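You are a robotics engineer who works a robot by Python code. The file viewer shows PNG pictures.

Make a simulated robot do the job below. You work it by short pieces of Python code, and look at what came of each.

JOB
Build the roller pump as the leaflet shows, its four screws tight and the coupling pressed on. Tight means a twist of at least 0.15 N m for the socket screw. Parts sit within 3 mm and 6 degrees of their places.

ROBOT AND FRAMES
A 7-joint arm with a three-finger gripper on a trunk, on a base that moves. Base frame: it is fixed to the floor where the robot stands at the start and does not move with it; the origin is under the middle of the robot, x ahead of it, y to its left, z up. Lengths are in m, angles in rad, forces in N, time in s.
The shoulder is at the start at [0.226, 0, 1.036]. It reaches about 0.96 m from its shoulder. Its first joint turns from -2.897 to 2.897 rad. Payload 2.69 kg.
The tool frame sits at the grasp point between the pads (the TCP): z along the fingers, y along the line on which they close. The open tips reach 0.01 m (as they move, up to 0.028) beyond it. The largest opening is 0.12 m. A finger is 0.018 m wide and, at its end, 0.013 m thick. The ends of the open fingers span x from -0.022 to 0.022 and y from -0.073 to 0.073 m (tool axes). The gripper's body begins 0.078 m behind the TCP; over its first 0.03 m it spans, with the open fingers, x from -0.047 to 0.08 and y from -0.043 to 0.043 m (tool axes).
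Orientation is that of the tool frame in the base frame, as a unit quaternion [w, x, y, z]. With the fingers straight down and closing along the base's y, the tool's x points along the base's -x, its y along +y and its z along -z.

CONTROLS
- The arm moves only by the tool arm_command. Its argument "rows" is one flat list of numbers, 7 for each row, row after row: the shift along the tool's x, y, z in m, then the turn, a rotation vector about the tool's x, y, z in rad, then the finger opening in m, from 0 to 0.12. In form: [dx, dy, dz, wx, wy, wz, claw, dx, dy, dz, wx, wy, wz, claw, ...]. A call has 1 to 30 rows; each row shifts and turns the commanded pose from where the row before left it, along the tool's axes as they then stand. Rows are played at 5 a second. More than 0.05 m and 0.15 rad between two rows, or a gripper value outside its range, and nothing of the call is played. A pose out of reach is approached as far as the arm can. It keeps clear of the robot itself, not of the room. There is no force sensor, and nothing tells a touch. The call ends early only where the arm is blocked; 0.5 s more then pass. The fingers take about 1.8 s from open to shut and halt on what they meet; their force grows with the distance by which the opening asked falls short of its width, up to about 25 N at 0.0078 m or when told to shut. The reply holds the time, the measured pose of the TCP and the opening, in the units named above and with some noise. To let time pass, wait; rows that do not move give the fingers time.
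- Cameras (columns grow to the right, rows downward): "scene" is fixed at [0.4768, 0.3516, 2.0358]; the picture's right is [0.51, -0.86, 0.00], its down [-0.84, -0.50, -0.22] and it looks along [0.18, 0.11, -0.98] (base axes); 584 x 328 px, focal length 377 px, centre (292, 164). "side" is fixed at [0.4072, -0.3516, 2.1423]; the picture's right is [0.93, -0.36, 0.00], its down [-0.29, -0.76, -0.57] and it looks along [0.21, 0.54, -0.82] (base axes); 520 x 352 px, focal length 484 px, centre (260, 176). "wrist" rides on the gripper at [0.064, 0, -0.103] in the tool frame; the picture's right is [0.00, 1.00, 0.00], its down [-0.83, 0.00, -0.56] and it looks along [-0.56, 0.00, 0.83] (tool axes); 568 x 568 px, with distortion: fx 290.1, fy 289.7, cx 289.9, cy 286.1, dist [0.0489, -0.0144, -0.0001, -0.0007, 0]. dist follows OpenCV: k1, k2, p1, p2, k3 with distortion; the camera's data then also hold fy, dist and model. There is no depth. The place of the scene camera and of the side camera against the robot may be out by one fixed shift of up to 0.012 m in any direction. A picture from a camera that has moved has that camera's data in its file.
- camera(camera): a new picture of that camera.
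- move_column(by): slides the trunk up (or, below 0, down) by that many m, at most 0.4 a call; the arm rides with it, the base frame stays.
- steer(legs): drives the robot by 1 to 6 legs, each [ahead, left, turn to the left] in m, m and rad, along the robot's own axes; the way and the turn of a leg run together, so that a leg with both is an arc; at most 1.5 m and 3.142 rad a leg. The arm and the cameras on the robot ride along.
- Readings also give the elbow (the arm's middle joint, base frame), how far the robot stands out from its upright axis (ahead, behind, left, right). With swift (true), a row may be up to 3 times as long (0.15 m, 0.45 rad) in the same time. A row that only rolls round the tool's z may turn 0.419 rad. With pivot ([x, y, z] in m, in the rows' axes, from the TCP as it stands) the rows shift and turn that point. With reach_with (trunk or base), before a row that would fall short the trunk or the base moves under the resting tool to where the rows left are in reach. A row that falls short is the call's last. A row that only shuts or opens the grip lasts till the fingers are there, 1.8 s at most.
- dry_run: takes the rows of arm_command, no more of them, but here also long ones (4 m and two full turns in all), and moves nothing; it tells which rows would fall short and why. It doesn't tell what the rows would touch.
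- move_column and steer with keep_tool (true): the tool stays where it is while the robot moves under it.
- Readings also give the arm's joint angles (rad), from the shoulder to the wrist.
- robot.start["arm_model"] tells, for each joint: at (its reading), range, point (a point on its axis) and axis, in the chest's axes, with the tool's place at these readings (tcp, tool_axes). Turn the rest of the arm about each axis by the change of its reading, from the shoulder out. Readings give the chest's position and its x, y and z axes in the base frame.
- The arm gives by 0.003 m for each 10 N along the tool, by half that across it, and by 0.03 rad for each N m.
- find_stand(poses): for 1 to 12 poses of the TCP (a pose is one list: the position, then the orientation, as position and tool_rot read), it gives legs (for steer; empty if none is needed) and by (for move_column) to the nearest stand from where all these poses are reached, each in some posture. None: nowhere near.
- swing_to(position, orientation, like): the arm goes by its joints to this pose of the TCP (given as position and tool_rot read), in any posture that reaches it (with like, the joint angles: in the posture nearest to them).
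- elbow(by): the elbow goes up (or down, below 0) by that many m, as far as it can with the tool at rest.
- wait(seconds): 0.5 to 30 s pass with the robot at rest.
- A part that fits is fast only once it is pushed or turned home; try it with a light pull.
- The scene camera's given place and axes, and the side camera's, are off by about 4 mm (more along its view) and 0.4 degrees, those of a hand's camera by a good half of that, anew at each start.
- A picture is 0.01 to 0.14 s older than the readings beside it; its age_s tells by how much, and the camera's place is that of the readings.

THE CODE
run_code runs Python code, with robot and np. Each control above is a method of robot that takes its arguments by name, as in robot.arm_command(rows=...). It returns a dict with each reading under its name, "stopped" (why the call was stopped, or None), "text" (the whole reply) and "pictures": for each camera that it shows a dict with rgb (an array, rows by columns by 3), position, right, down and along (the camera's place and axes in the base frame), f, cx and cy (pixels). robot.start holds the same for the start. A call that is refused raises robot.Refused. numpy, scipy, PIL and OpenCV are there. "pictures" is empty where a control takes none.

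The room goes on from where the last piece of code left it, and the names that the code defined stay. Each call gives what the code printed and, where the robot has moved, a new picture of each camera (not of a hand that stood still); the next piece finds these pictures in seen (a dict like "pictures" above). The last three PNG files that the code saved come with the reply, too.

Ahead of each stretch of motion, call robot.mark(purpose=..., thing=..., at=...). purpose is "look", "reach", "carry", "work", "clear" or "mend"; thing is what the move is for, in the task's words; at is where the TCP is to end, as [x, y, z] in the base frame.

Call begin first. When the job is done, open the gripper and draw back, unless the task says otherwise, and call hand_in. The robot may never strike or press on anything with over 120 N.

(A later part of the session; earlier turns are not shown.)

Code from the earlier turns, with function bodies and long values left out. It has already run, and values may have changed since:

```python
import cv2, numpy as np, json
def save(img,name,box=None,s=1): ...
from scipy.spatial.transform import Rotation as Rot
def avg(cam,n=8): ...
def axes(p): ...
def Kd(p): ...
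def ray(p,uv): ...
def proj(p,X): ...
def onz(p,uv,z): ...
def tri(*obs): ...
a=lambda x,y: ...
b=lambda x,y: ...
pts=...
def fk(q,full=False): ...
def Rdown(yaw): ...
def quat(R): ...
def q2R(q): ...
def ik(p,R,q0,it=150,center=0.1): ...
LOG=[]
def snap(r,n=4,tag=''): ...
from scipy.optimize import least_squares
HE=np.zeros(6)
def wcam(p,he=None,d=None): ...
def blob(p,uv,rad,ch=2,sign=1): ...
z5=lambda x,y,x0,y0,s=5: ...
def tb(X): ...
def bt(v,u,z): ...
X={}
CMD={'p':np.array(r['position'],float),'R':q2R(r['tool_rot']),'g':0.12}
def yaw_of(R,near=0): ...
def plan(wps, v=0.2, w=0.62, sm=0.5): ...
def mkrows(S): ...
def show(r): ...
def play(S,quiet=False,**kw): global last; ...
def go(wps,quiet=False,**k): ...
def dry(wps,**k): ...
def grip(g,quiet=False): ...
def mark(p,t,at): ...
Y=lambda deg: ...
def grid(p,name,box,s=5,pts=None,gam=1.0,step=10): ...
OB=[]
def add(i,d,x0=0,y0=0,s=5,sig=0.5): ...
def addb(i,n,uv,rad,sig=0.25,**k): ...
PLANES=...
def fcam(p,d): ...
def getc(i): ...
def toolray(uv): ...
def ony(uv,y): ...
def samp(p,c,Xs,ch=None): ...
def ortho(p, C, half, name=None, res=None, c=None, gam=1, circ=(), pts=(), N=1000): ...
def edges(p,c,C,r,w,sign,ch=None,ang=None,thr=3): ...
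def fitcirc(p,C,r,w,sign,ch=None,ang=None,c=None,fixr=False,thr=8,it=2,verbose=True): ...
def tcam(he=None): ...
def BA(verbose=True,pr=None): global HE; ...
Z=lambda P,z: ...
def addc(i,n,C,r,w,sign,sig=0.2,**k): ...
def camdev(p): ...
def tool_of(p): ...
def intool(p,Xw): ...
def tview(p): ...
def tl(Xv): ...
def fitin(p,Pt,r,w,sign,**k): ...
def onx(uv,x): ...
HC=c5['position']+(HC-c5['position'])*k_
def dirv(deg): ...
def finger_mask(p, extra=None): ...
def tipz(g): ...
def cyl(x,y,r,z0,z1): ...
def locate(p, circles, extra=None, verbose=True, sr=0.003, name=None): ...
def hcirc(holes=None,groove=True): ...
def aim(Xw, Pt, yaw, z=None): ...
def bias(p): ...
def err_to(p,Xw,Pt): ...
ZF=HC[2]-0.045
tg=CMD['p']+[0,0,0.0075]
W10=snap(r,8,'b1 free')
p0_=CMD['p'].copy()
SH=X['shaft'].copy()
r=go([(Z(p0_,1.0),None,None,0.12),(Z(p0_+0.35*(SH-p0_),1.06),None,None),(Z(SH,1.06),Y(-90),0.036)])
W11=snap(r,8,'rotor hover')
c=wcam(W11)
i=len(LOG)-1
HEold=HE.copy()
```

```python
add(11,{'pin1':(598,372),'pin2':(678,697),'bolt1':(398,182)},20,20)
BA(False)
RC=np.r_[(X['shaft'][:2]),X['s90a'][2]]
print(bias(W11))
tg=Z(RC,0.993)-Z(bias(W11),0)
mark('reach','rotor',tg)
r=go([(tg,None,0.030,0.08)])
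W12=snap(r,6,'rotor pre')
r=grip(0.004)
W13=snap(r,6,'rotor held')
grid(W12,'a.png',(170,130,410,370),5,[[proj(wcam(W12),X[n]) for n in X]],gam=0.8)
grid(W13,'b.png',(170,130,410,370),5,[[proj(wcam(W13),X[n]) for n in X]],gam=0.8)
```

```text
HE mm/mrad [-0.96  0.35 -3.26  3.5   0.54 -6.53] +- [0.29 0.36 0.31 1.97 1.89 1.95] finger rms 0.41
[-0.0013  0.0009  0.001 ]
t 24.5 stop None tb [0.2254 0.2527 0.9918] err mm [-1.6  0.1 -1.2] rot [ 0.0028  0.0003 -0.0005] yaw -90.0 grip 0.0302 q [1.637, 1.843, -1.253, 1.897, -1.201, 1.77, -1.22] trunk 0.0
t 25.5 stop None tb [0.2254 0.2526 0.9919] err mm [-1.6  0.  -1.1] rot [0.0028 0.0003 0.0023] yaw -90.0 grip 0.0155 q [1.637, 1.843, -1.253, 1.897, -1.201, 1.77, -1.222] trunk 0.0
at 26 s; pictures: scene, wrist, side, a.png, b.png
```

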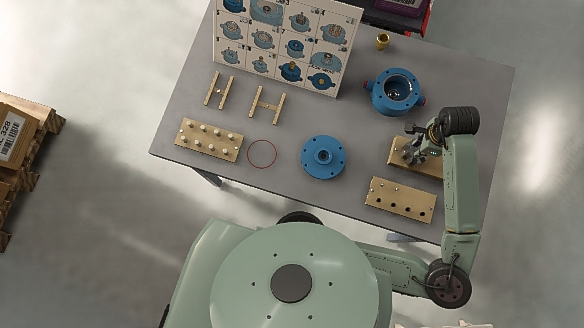

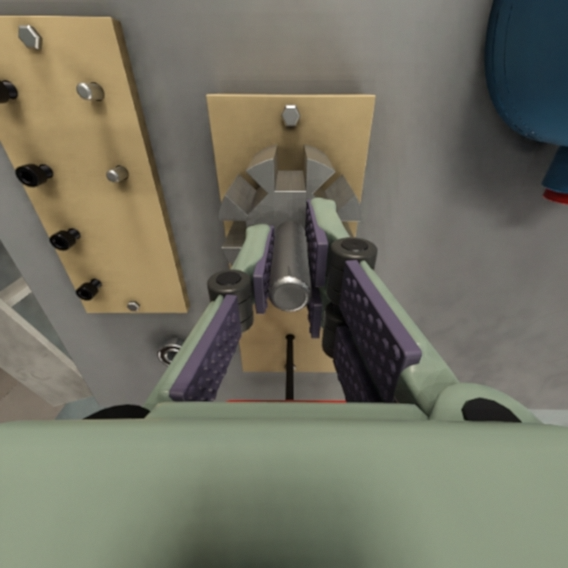

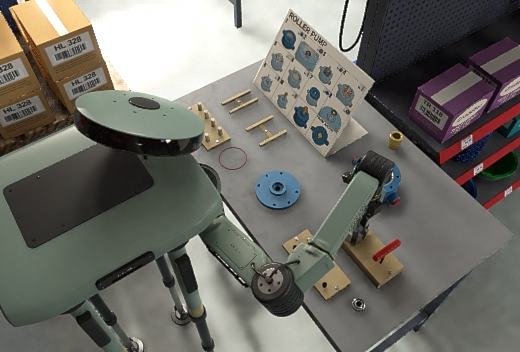

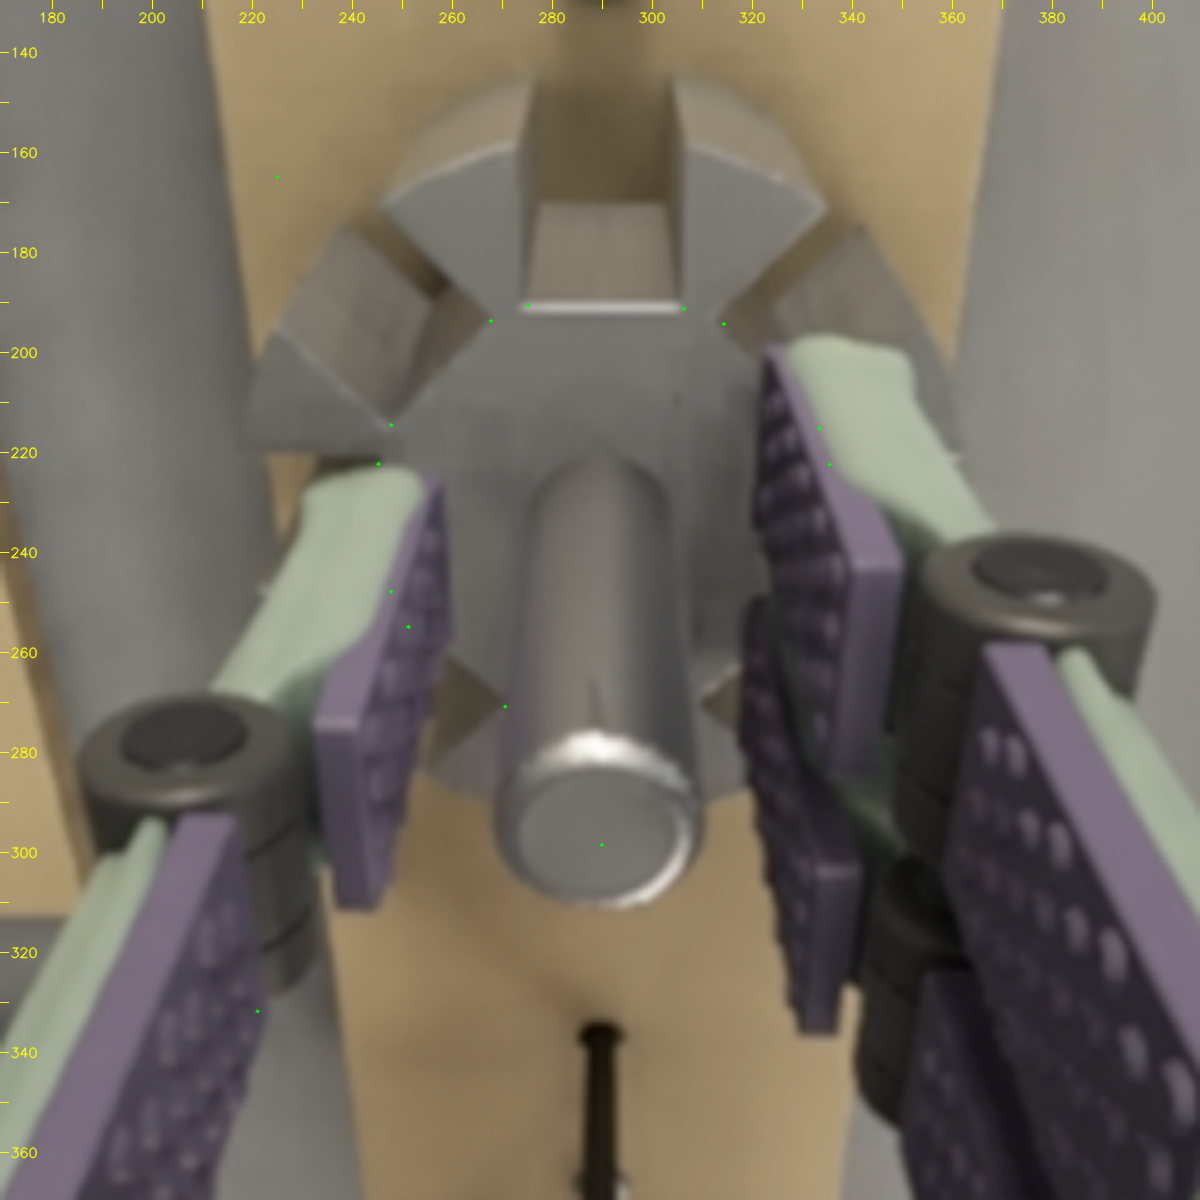

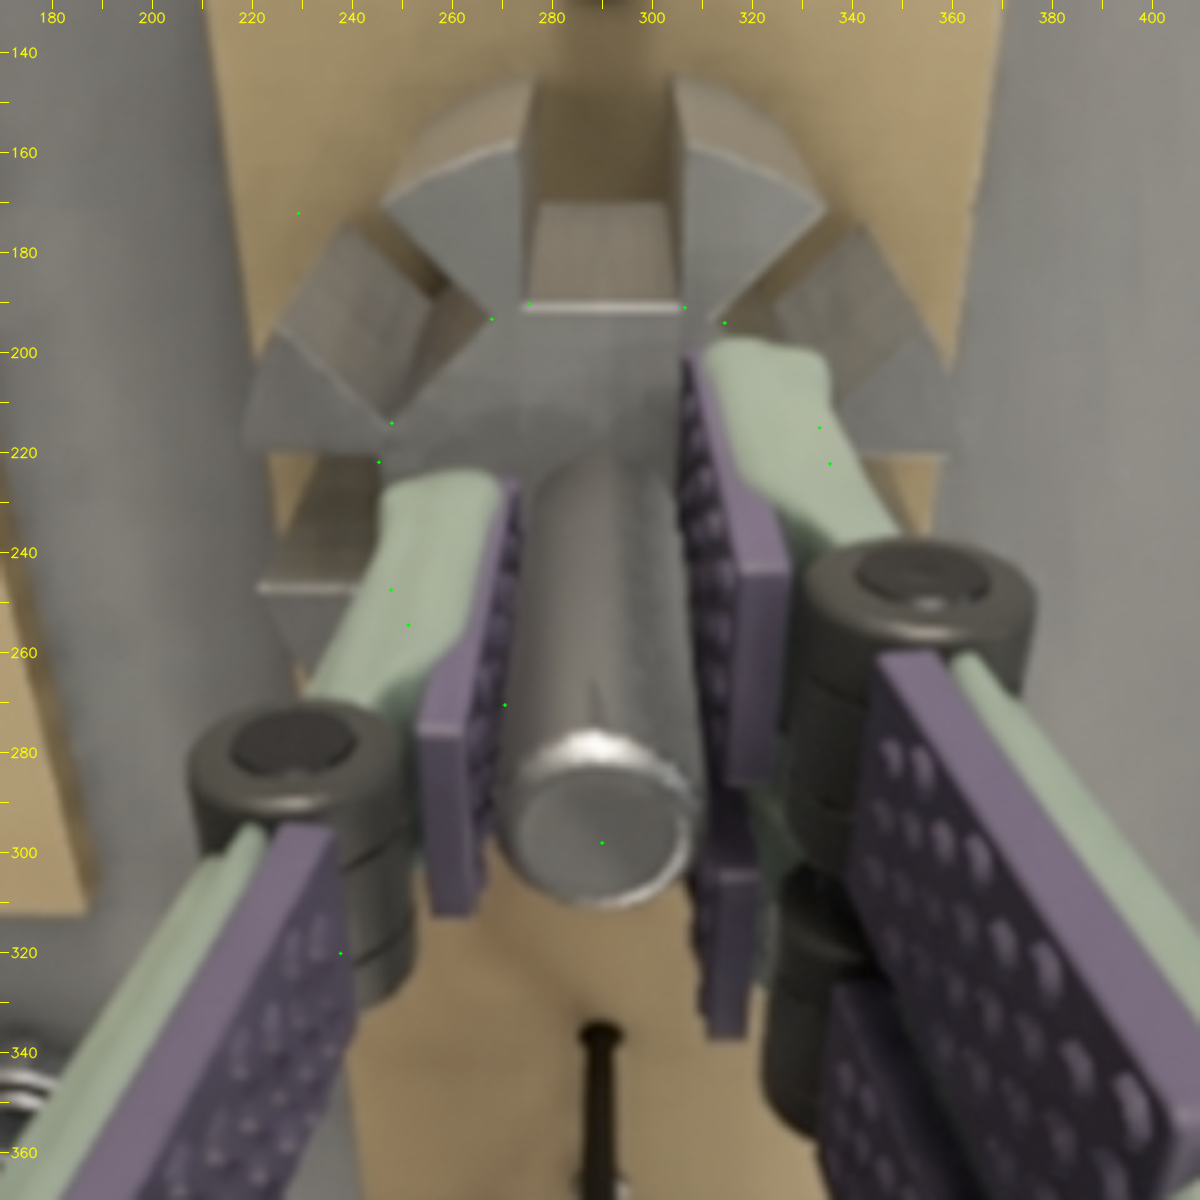

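```python
p0_=CMD['p'].copy()
BCm=HC+0.0022*dirv(0)
tg=Z(BCm,1.047)+[0.0014,0,0]
mark('carry','rotor',tg)
r=go([(Z(p0_,1.03),None,None,0.06),(Z(p0_,1.065),None,None,0.15),(Z(tg,1.065),None,None),(tg,None,None,0.08)])
W14=snap(r,8,'rotor over')
def onzt(uv,z):
    o,v=toolray(uv);return o+v*(z-o[2])/v[2]
EXR=[cyl(0,0,0.039,0.034,0.08)]
locate(W14,hcirc(),EXR,name='a.png')
print('HC in tool',intool(W14,HC)*1e3,'bias',bias(W14))
grid(W14,'b.png',(170,100,410,340),5,gam=0.8)
sd=avg('side',6);grid(sd,'c.png',(330,110,430,220),10)
```

```text
t 29.3 stop None tb [0.4048 0.356  1.0486] err mm [-1.2  0.5  1.6] rot [ 0.0012  0.0016 -0.0005] yaw -90.0 grip 0.0149 q [1.023, 1.974, -1.393, 1.344, -1.204, 1.819, -1.159] trunk 0.0
locate d mm/mrad [-0.78 -0.82  0.03 -1.77 -4.17 -2.17] n 307 in 296 mad 0.077 dr [-0.   -0.02 -0.   -0.08 -0.   -0.15  0.03 -0.03]
HC in tool [  0.2428  -1.7942 104.3711] bias [-0.002  -0.0003  0.0016]
at 29 s; pictures: scene, wrist, side, a.png, b.png, c.png
```

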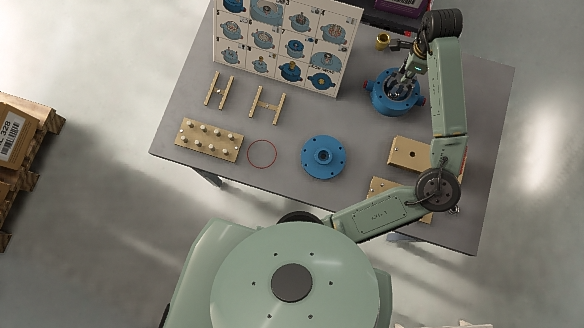

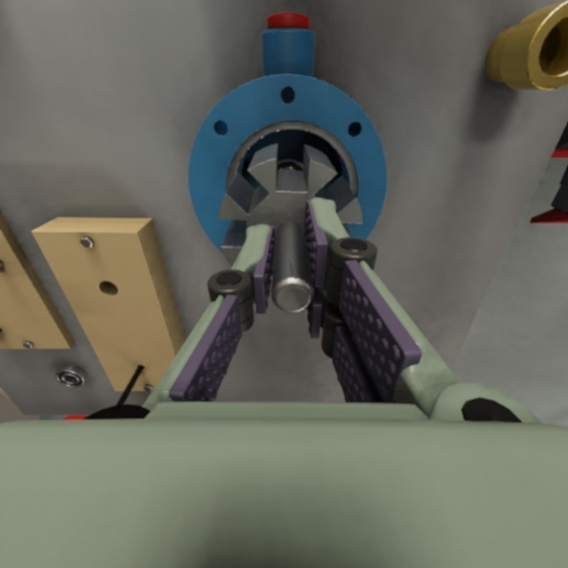

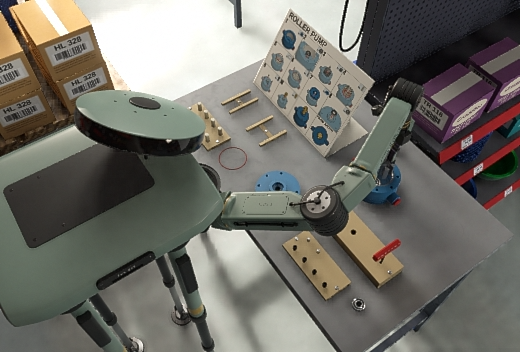

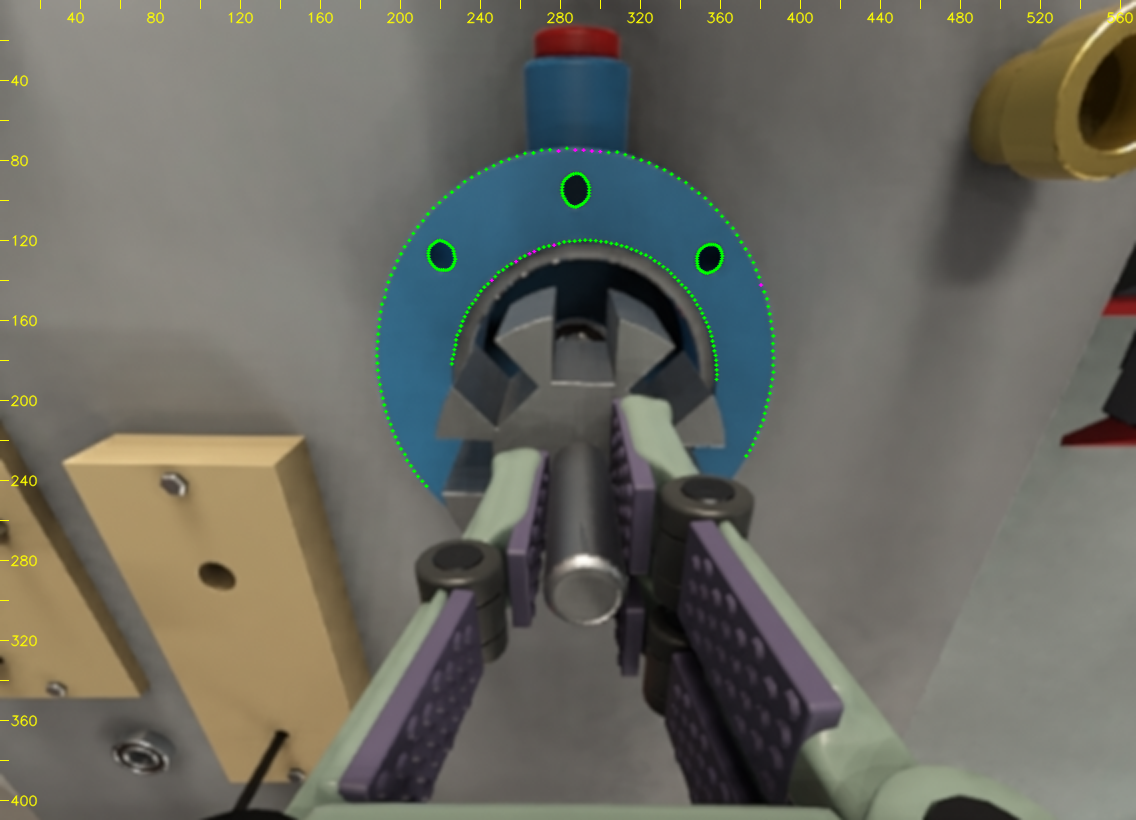

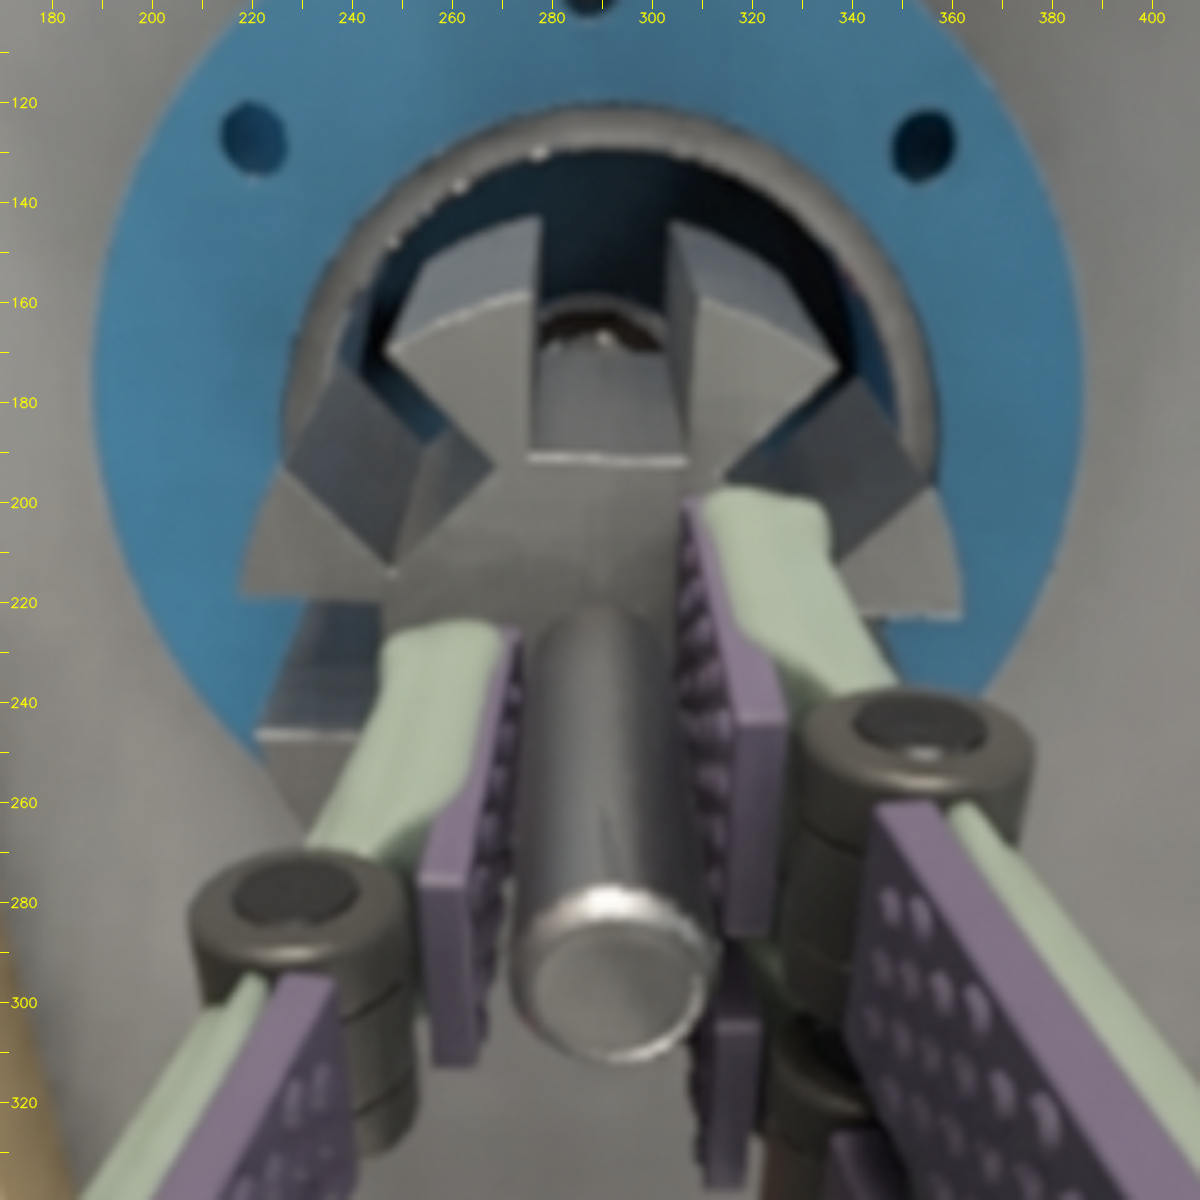

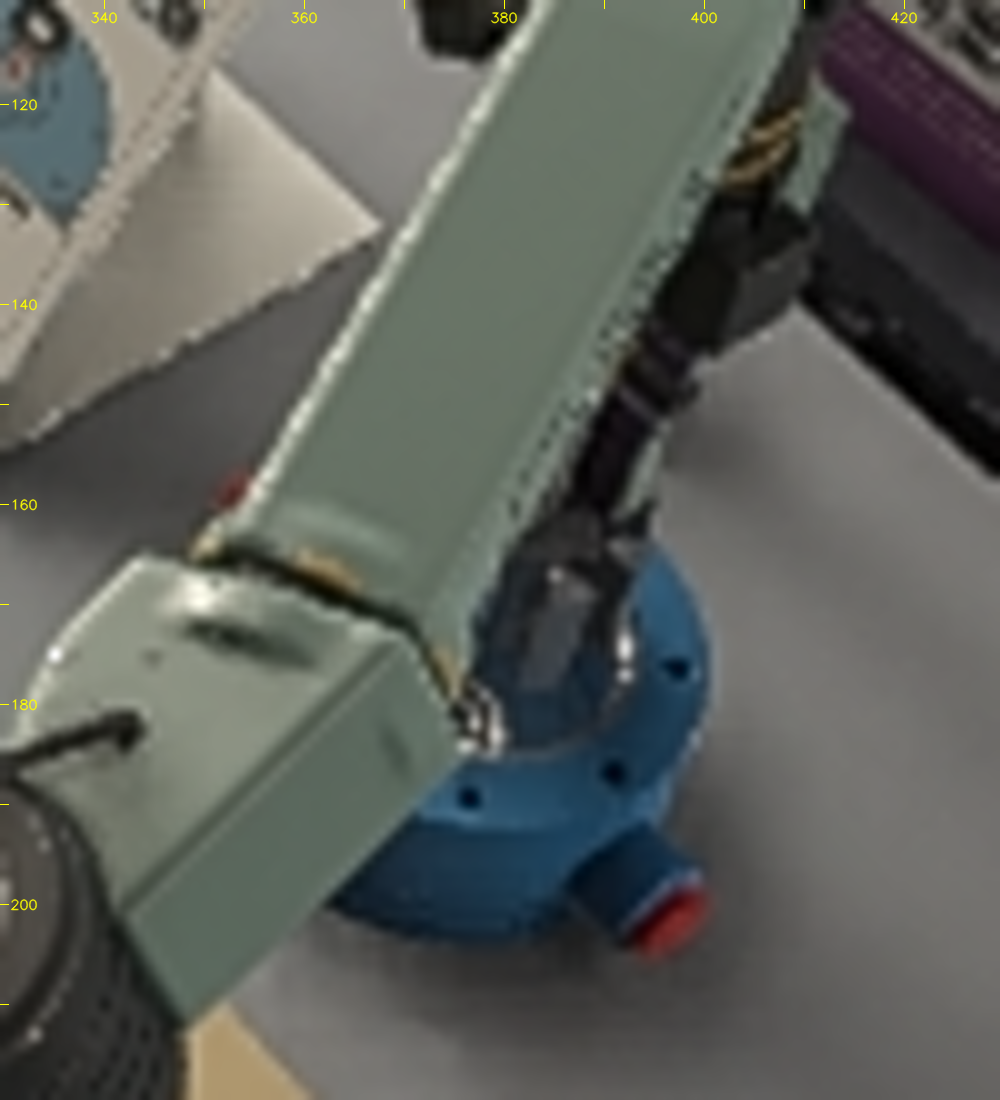

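```python
def rotor_pts(Ro=0.0373,H=0.0425,hw=0.0075,Ri=0.023):
    # rotor frame = tool axes, origin at the centre of the top face, z down
    P={};xo=np.sqrt(Ro**2-hw**2)
    for k in range(-2,3):
        Rk=Rot.from_euler('z',k*45,degrees=True).as_matrix()
        for s,nm in((-1,'m'),(1,'p')):
            for xr,n2 in((Ri,'i'),(xo,'o')):
                for zz,n3 in((0,'t'),(H,'b')): P[f'{k}{nm}{n2}{n3}']=Rk@np.array([xr,s*hw,zz])
    P['sh']=np.array([0,0,-0.0562]);return P
o13={k:z5(*v,170,130) for k,v in {'0mit':(522,307),'0pit':(681,307),'0mot':(519,145),'0pot':(684,146),'-1pot':(382,204),'1mot':(826,208),'0mob':(535,73),'0pob':(675,74),'0mib':(538,203),'0pib':(667,203),'sh':(600,836),'-1mot':(276,327),'-2pot':(240,452),'-1pit':(490,316),'-1mit':(389,428)}.items()}
o14={k:z5(*v,170,100) for k,v in {'0mit':(528,457),'0pit':(688,462),'0mot':(530,291),'0pot':(697,297),'-1pot':(386,349),'1mot':(838,368),'0mob':(542,214),'0pob':(672,218),'0mib':(540,347),'0pib':(665,351),'sh':(613,987),'-1mot':(282,467),'-2pot':(239,597),'1pot':(935,487),'2mot':(962,617),'-1pit':(496,465),'-1mit':(391,573),'1mit':(719,474)}.items()}
def fitrot(o):
    def f(x):
        P=rotor_pts(x[6],x[7]);Rr=Rot.from_rotvec(x[3:6]).as_matrix()
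        return np.r_[(proj(tcam(),np.array([Rr@P[k]+x[:3] for k in o]))-np.array(list(o.values()))).ravel(),(x[6]-0.0373)/0.001,(x[7]-0.0425)/0.001]
    s=least_squares(f,np.r_[0,0,0.035,0,0,0,0.0373,0.0425],x_scale=1e-3);x=s.x
    Rr=Rot.from_rotvec(x[3:6]).as_matrix()
    print(np.round(x*1e3,2),'rms',np.sqrt((s.fun**2).mean()),'stub',np.round((x[:3]+Rr@[0,0,0.05])*1e3,2));return x
x13=fitrot(o13);x14=fitrot(o14)
t_,R_=tool_of(W13);print('axis in base when it stood in the block',R_@Rot.from_rotvec(x13[3:6]).as_matrix()[:,2])
t_,R_=tool_of(W14);print('axis now',R_@Rot.from_rotvec(x14[3:6]).as_matrix()[:,2],'tool z',R_[:,2])
fitcirc(W14,Z(X['shaft'],X['bkNT'][2]),0.008,0.003,1)
```

```text
[ 0.4   0.29 36.05  0.17 -3.24 -3.99 37.71 42.46] rms 0.4956067823434275 stub [ 0.24  0.28 86.05]
[-0.18  0.23 37.55 18.23 11.24 27.55 38.17 42.82] rms 0.4245654404828007 stub [ 0.4  -0.68 87.54]
axis in base when it stood in the block [ 0.0003 -0.0004 -1.    ]
axis now [-0.0176  0.0066 -0.9998] tool z [ 0.0026 -0.0005 -1.    ]
circle [0.2252 0.2541 0.9142] r mm 8.34 n 90 in 79 mad 0.087
at 29 s; pictures: none, as the robot has not moved
```

```python
b_=bias(W14)
TILT=-Rdown(Y(-90))@np.array([0.018,0.009,0])
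Rt=Rot.from_rotvec(TILT).as_matrix()@Rdown(Y(-90))
STUB=np.array([0.0003,-0.00068,0.0875])
def aim2(Xw,Pt,z,b): return Z(np.array(Xw)-Rt@Pt-b,z)
b_=np.array([-0.0017,0.0,0])
p1=aim2(HC+0.0026*dirv(0),STUB,1.035,b_);p2=aim2(HC+0.0015*dirv(0),STUB,0.997,b_)
mark('carry','rotor',p2)
r=go([(p1,None,None,0.04),(p2,None,None,0.04)],sm=0.3)
W15=snap(r,8,'rotor in')
locate(W15,hcirc(),EXR)
print('bias',bias(W15),'stub err',err_to(W15,Z(HC,0.8995),STUB)*1e3)
P_=rotor_pts(x14[6],x14[7]);Rr=Rot.from_rotvec(x14[3:6]).as_matrix()
grid(W15,'b.png',(170,110,410,350),5,[[proj(tcam(),Rr@P_[k]+x14[:3]) for k in o14]],gam=0.8)
t_,R_=tool_of(W15);print('axis now',R_@Rr[:,2])
```

```text
t 31.2 stop None tb [0.4042 0.3543 0.9956] err mm [-0.1 -1.4 -1.4] rot [ 0.0022  0.0036 -0.0005] yaw -90.0 grip 0.0149 q [1.063, 1.909, -1.431, 1.463, -1.258, 1.726, -1.114] trunk 0.0
locate d mm/mrad [-0.93  0.88  0.59 -1.18 -3.07 -1.99] n 335 in 315 mad 0.062 dr [ 0.    0.01  0.22  0.01 -0.   -0.07  0.01 -0.13]
bias [-0.001  -0.0005 -0.0008] stub err [-2.1155  0.0557 -9.1894]
axis now [-0.0012  0.0035 -1.    ]
at 31 s; pictures: scene, wrist, side, b.png
```

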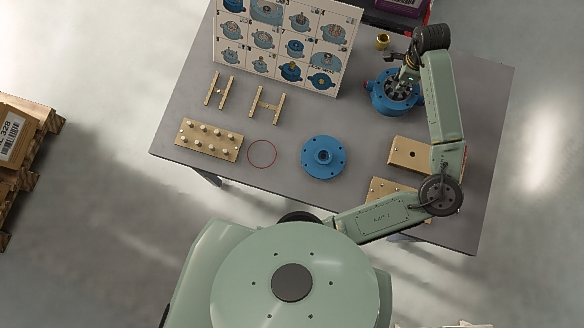

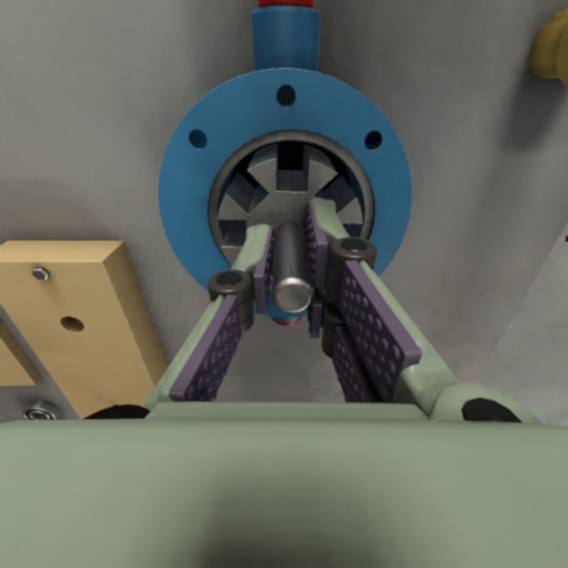

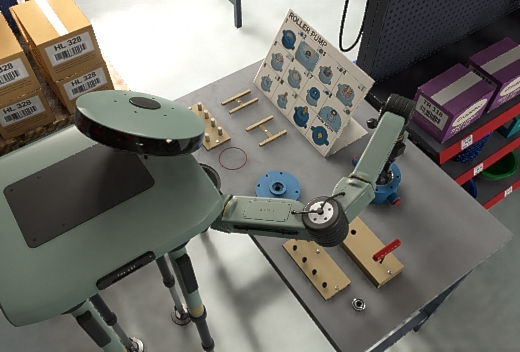

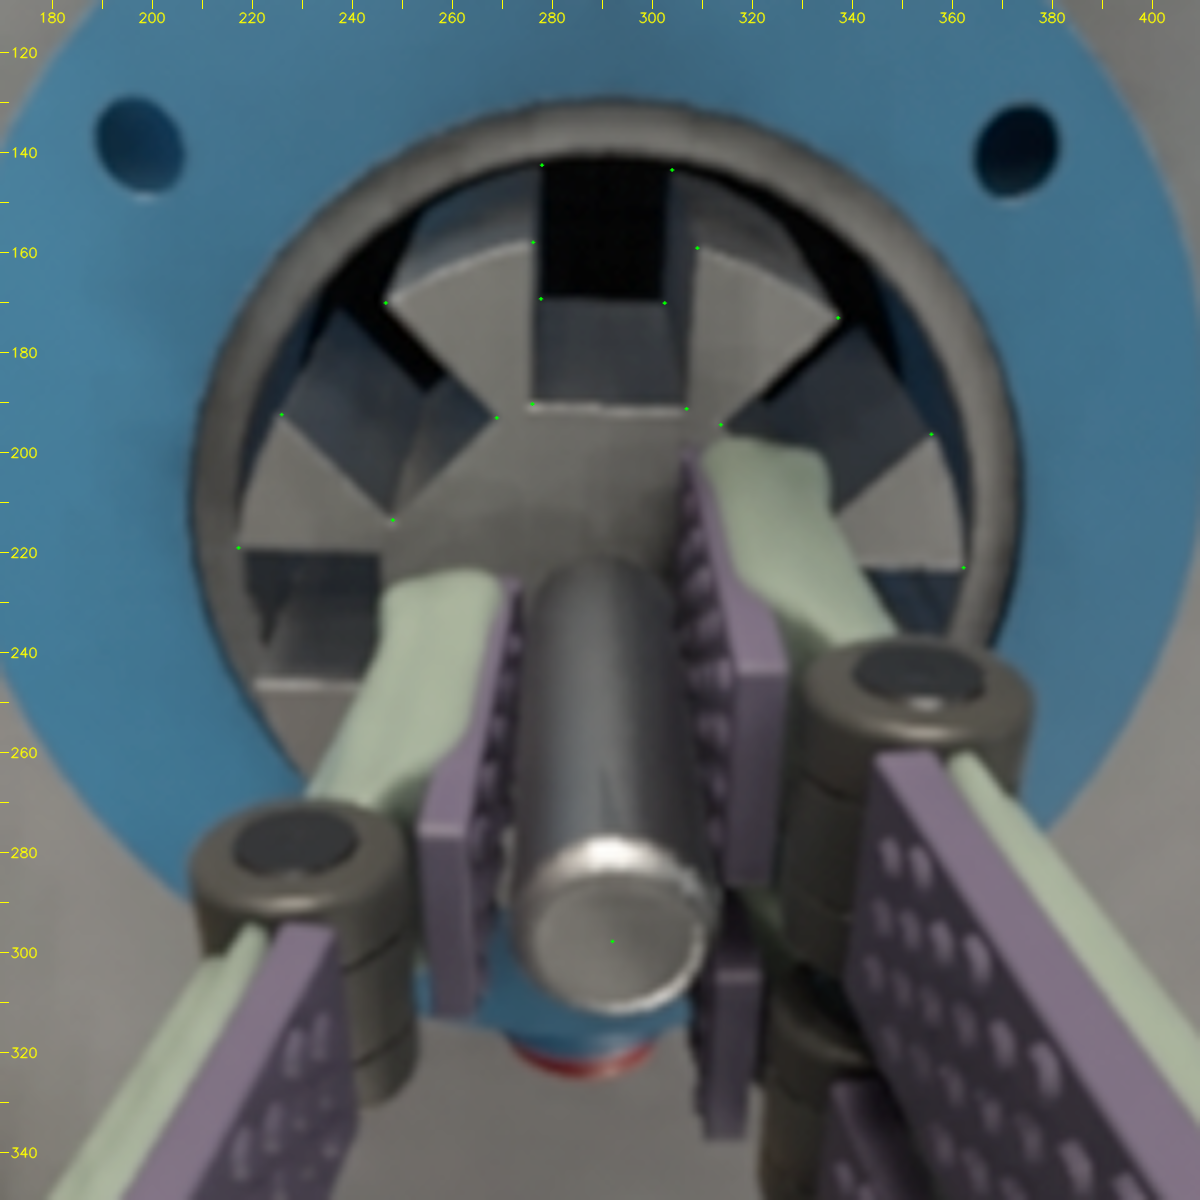

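```python
e=err_to(W15,Z(HC,0.8995),STUB)
p1=CMD['p']+Z(e,-0.003);p2=Z(p1,0.9785)
mark('carry','rotor',p2)
r=go([(p1,None,None,0.015),(p2,None,None,0.02)],sm=0.2)
W16=snap(r,8,'rotor home')
locate(W16,hcirc(),EXR)
print('bias',bias(W16),'stub err',err_to(W16,Z(HC,0.8995),STUB)*1e3)
t_,R_=tool_of(W16);print('rotor top',tb(t_+R_@x14[:3]))
grid(W16,'b.png',(170,110,410,350),5,[[proj(tcam(),Rr@P_[k]+x14[:3]) for k in o14]],gam=0.8)
```

```text
t 32.8 stop None tb [0.401  0.3555 0.9798] err mm [-1.4 -0.9  1.3] rot [ 0.0001 -0.0023 -0.0033] yaw -90.0 grip 0.0149 q [1.08, 1.89, -1.442, 1.506, -1.276, 1.698, -1.096] trunk 0.0
locate d mm/mrad [-1.12  0.17  0.08  1.41 -0.43  0.78] n 359 in 351 mad 0.064 dr [-0.   -0.   -0.21  0.02  0.   -0.04  0.03 -0.14]
bias [-0.0025 -0.0008  0.0014] stub err [1.1855 0.2346 7.1139]
rotor top [0.401  0.3555 0.9423]
at 33 s; pictures: scene, wrist, side, b.png
```

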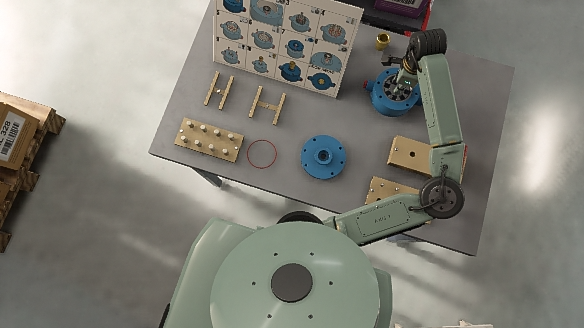

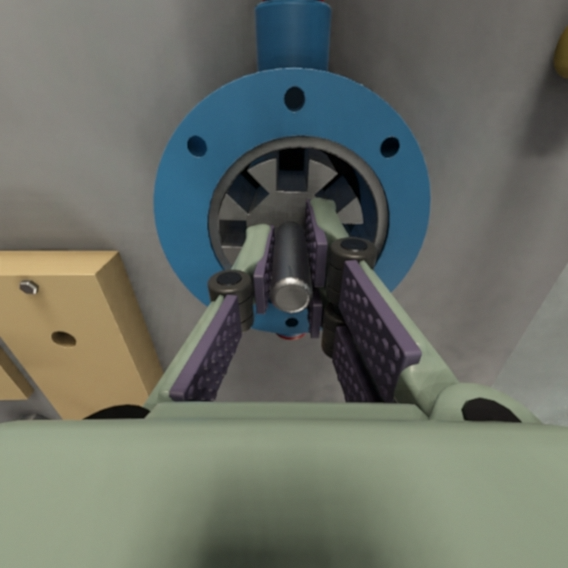

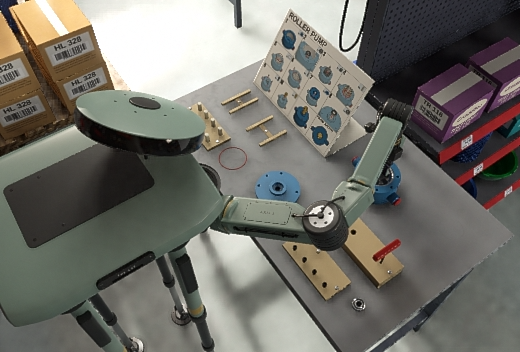

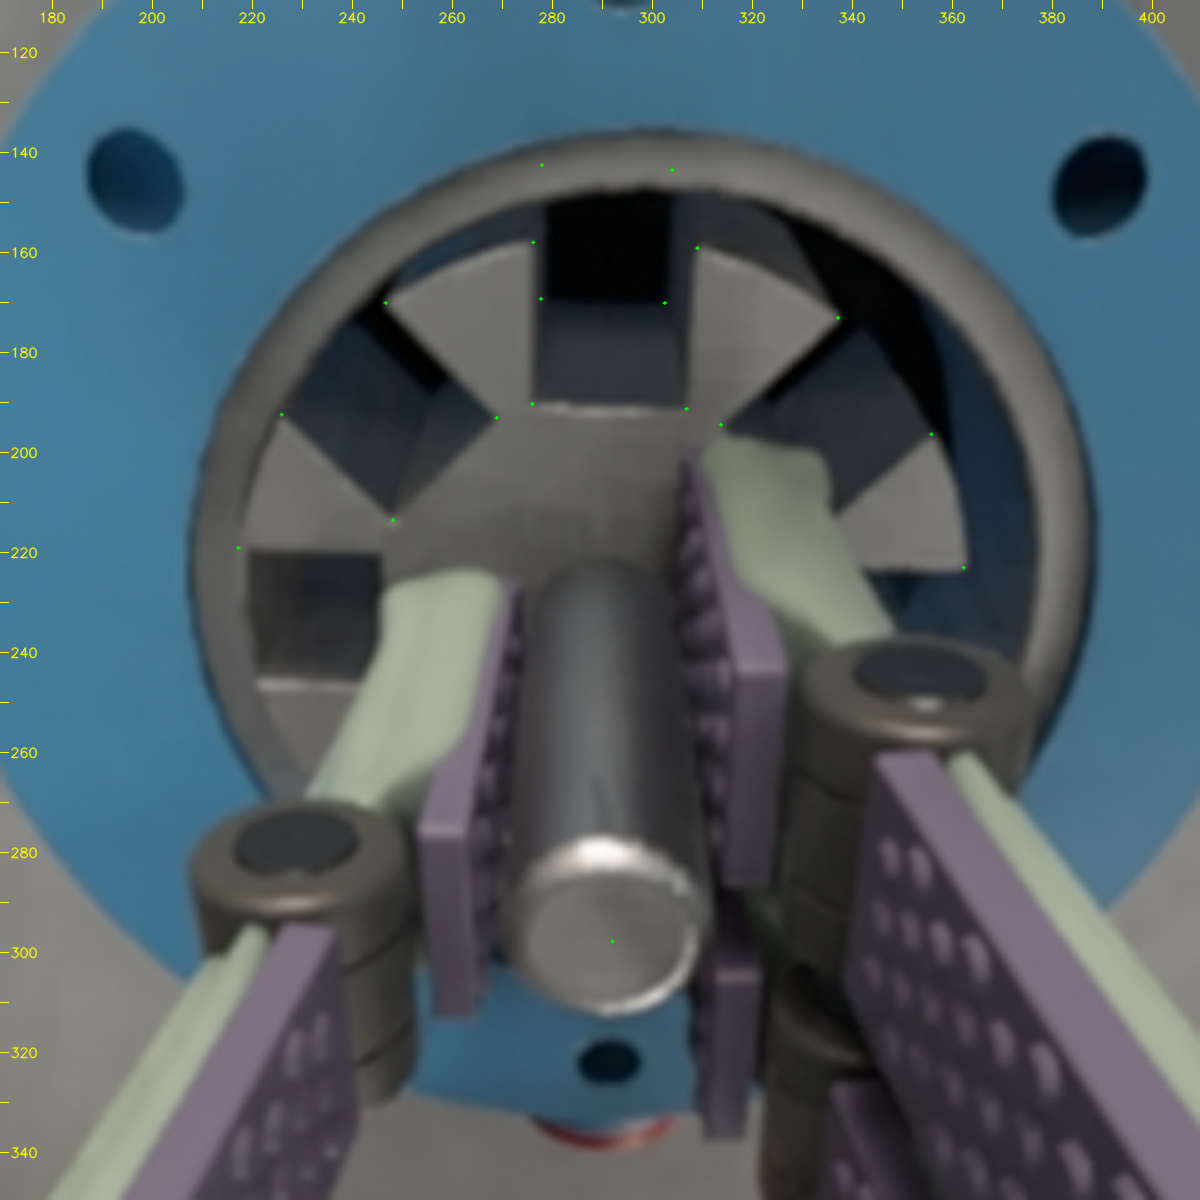

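```python
p1=CMD['p']+[0.0008,0.0002,-0.003]
mark('work','rotor',p1)
r=go([(p1,None,None,0.015)],sm=0.2)
W17=snap(r,4,'rotor pushed');locate(W17,hcirc(),EXR);t_,R_=tool_of(W17);print('rotor top',tb(t_+R_@x14[:3]),'bias',bias(W17))
p2=Z(p1,0.9795)
mark('clear','rotor',Z(p1,1.045))
go([(p2,None,None,0.03),(None,None,0.028)],sm=0.2,quiet=True)
TILT=np.zeros(3)
r=go([(Z(p1,1.045),None,None,0.12)],sm=0.4)
W18=snap(r,8,'rotor free');locate(W18,hcirc(),None)
ortho(W18,Z(HC,0.9423),0.05,'a.png',gam=0.7,pts=[HC])
```

```text
t 33.6 stop None tb [0.4019 0.3554 0.979 ] err mm [-1.3 -1.   3.5] rot [ 0.001   0.0021 -0.0005] yaw -90.0 grip 0.0149 q [1.075, 1.888, -1.445, 1.499, -1.276, 1.702, -1.1] trunk 0.0
locate d mm/mrad [-1.22 -0.01  0.47  0.18 -0.63 -1.06] n 360 in 353 mad 0.059 dr [ 0.    0.01 -0.18  0.03  0.   -0.03  0.02 -0.13]
rotor top [0.4016 0.3552 0.9419] bias [-0.0025 -0.001   0.004 ]
t 36.9 stop None tb [0.4024 0.3555 1.045 ] err mm [-0.9 -0.8 -0. ] rot [ 0.0012  0.0016 -0.0005] yaw -90.0 grip 0.0276 q [1.031, 1.967, -1.391, 1.363, -1.208, 1.815, -1.15] trunk 0.0
locate d mm/mrad [-1.7  -0.07 -0.01 -0.98 -1.5  -1.13] n 387 in 368 mad 0.077 dr [ 0.   -0.03 -0.23 -0.11 -0.   -0.14  0.02 -0.11]
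at 37 s; pictures: scene, wrist, side, a.png
```

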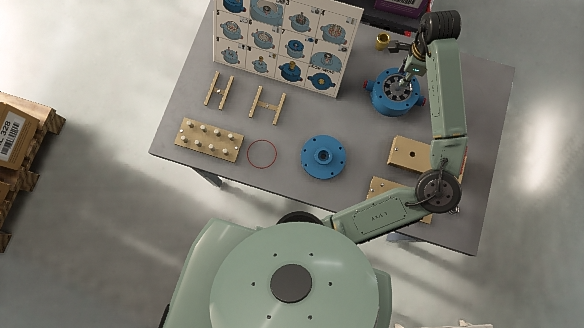

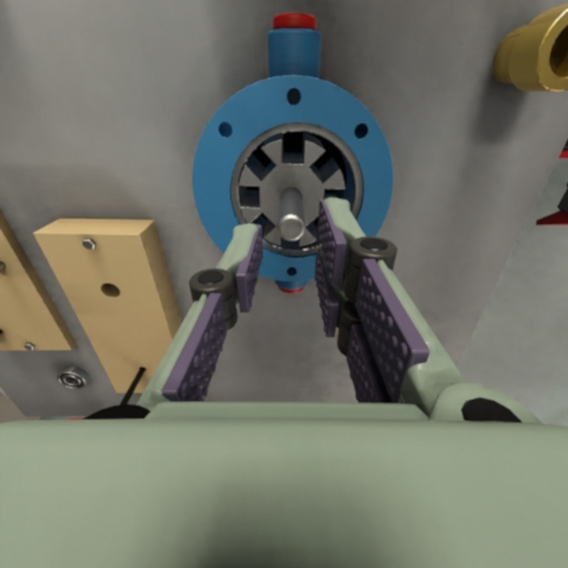

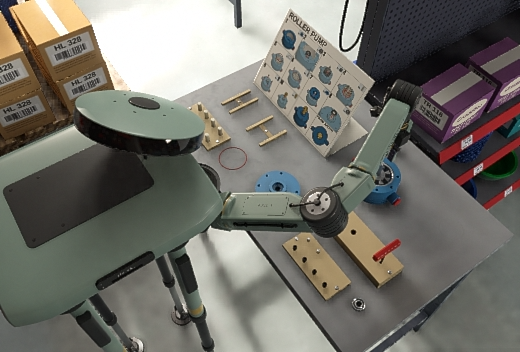

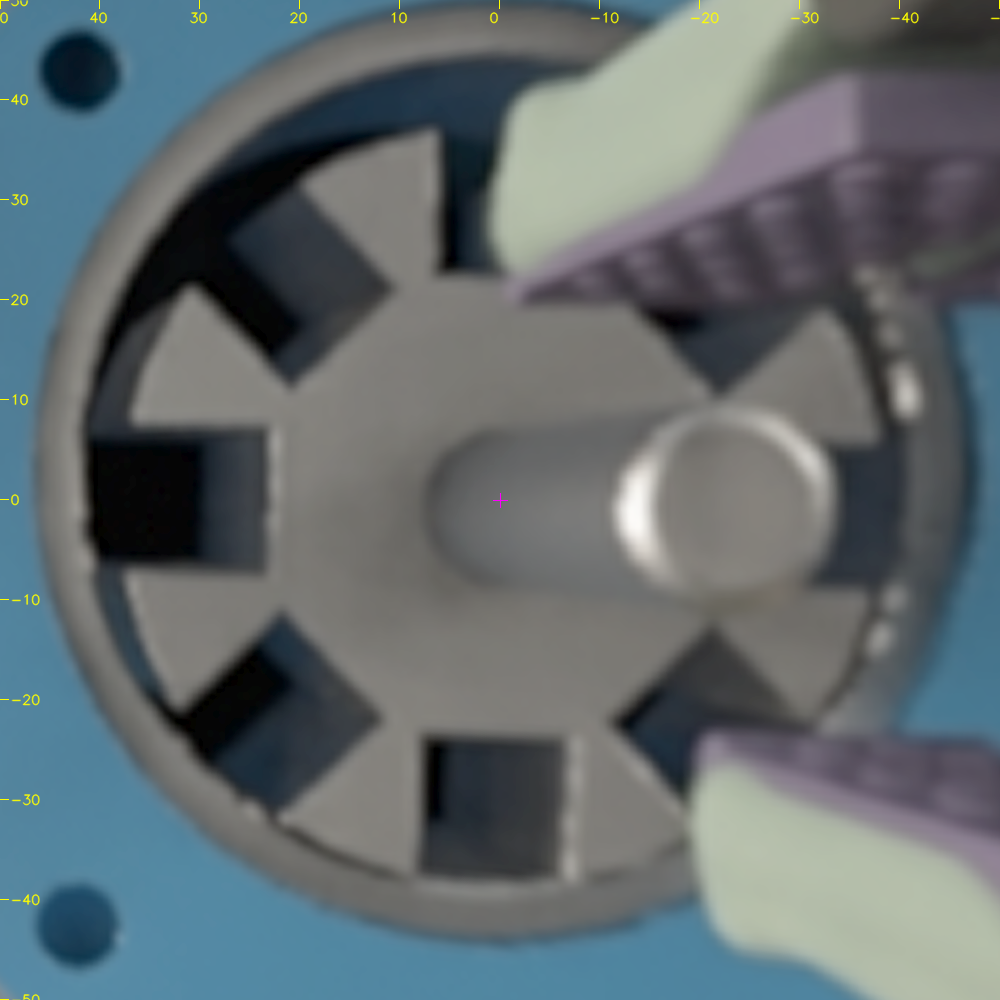

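```python
rs_={'r1':((196,492),(198,415)),'r2':((251,510),(224,447)),'r3':((305,527),(251,480)),'r4':((361,545),(280,514)),'r5':((173,552),(148,438)),'r6':((228,569),(173,472)),'r7':((283,586),(200,506)),'r8':((340,603),(228,540))}
ROL={}
for k,(u_,v_) in rs_.items():
    ROL[k],e=tri((getc('SC'),a(*u_)),(getc('SD'),b(*v_)));print(k,tb(ROL[k]),np.round(e,4))
print('ring',tb(onz(getc('SC'),a(488,617),0.881)))
for n_,k in (('leafBL',0),('leafBR',0),('leafTR',0),('coup',0)): print(n_,tb(tri((getc('SC'),a(*pts[n_][0])),(getc('SD'),b(*pts[n_][1])))[0]))
tg=bt(0.195,0.68,1.06)
dry([(tg,Y(-12),0.06)],v=0.22)
mark('reach','roller',tg)
r=go([(tg,Y(-12),0.028)],v=0.22)
W19=snap(r,8,'leaflet')
save(W19['rgb'][::-1,::-1],'a.png',(0,150,568,420),3)
```

```text
r1 [0.109  0.9311 0.9204] [0.0004 0.0004]
r2 [0.1082 0.8855 0.9215] [0.0005 0.0005]
r3 [0.1086 0.8421 0.9198] [0.0005 0.0005]
r4 [0.1087 0.7965 0.9199] [0.001 0.001]
r5 [0.0588 0.9292 0.9234] [0.0008 0.0008]
r6 [0.0591 0.886  0.9203] [0.0001 0.0001]
r7 [0.0597 0.8424 0.9182] [0.0001 0.0001]
r8 [0.06   0.7965 0.9197] [0.0001 0.0001]
ring [0.0921 0.6925 0.881 ]
leafBL [0.3384 0.9419 0.8898]
leafBR [0.3444 0.525  0.883 ]
leafTR [0.4926 0.5252 1.1409]
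coup [0.5642 0.4405 0.931 ]
14 every row is in reach
t 40.2 stop None tb [0.196  0.6807 1.0581] err mm [ 0.8  0.9 -1.9] rot [ 0.002   0.     -0.0073] yaw -12.0 grip 0.0276 q [0.681, 2.019, -1.101, 2.0, -0.962, 1.761, -1.435] trunk 0.0
at 40 s; pictures: scene, wrist, side, a.png
```

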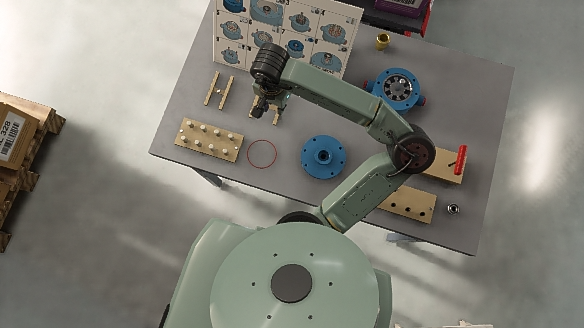

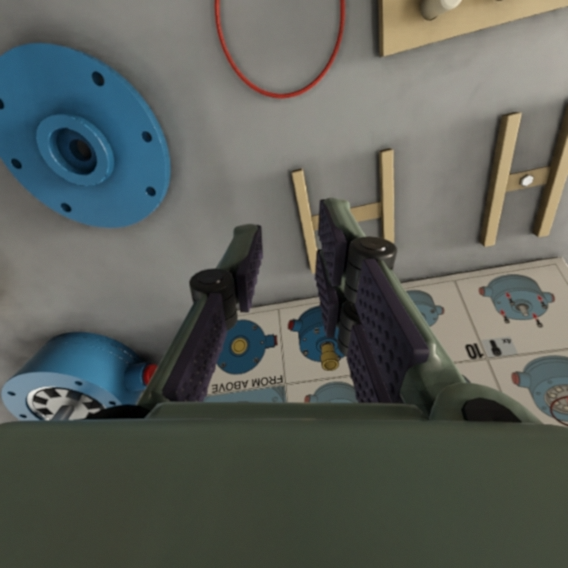

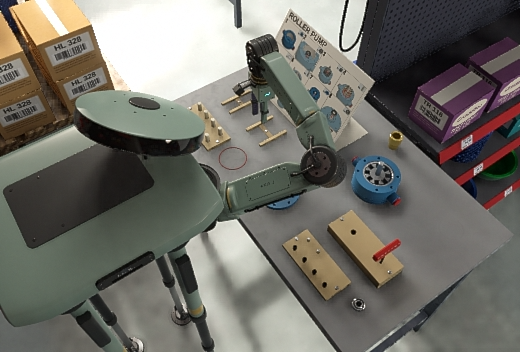

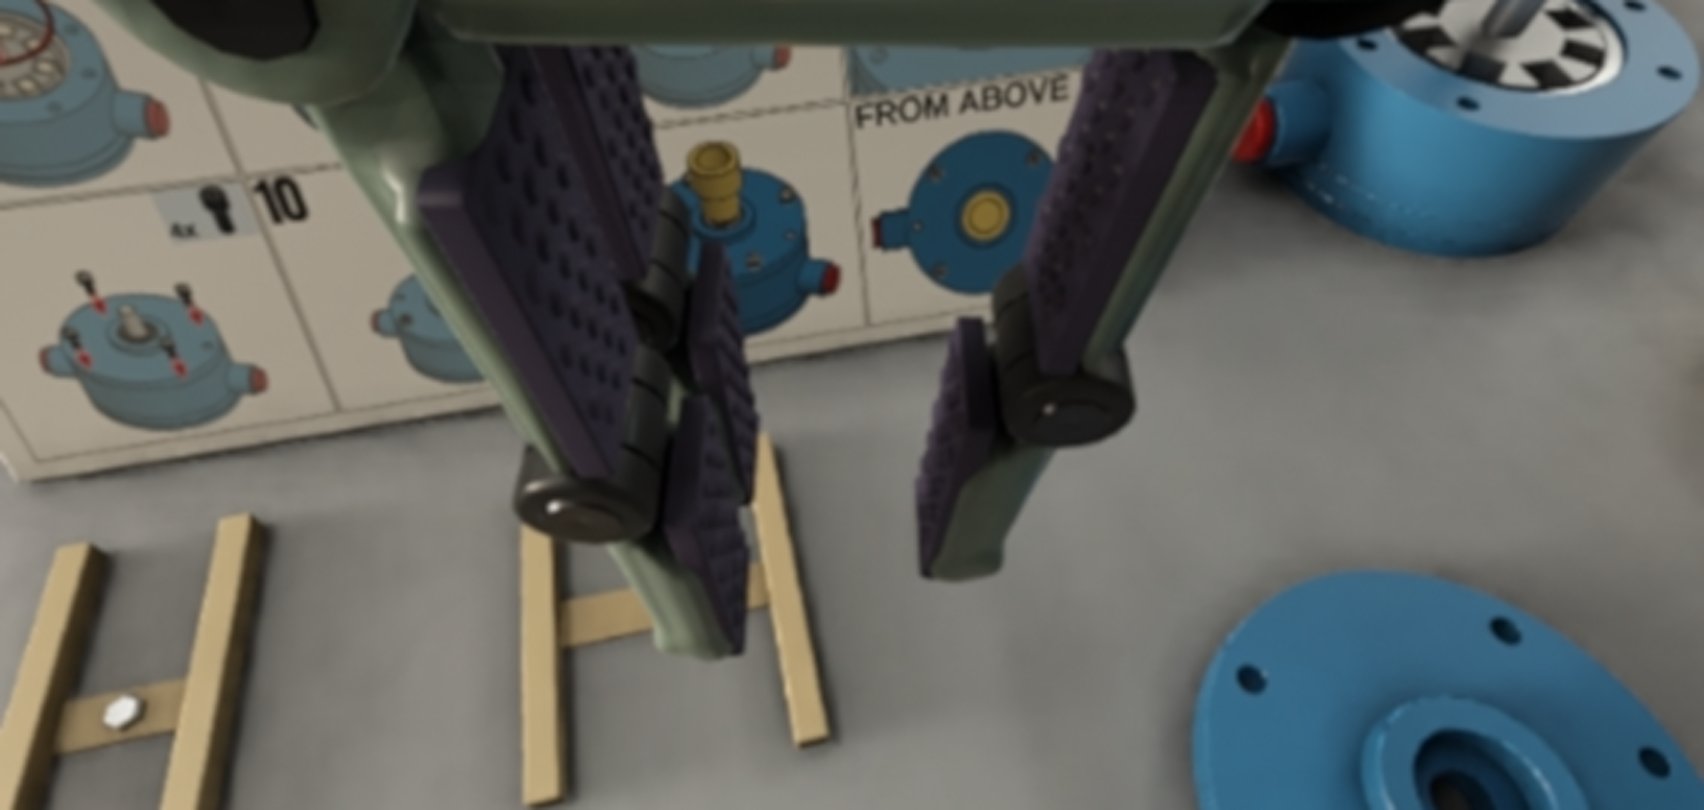

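```python
tg=Z(ROL['r4'],0.97)
mark('reach','roller',tg)
r=go([(Z(tg,0.99),Y(-60),0.026),(tg,Y(-65),None,0.1)])
W20=snap(r,8,'rack')
c=wcam(W20)
grid(W20,'a.png',(100,0,420,320),5,[[proj(c,ROL[n]) for n in ROL]],gam=1)
ortho(W20,bt(0.085,0.83,0.92),0.09,'b.png',pts=list(ROL.values()))
```

```text
t 42.8 stop None tb [0.1099 0.7956 0.9698] err mm [ 1.3 -0.6 -0.2] rot [-0.0018  0.0009 -0.0072] yaw -65.0 grip 0.0264 q [0.288, 1.934, -1.272, 2.131, -1.105, 1.614, -0.086] trunk 0.0
at 43 s; pictures: scene, wrist, side, a.png, b.png
```

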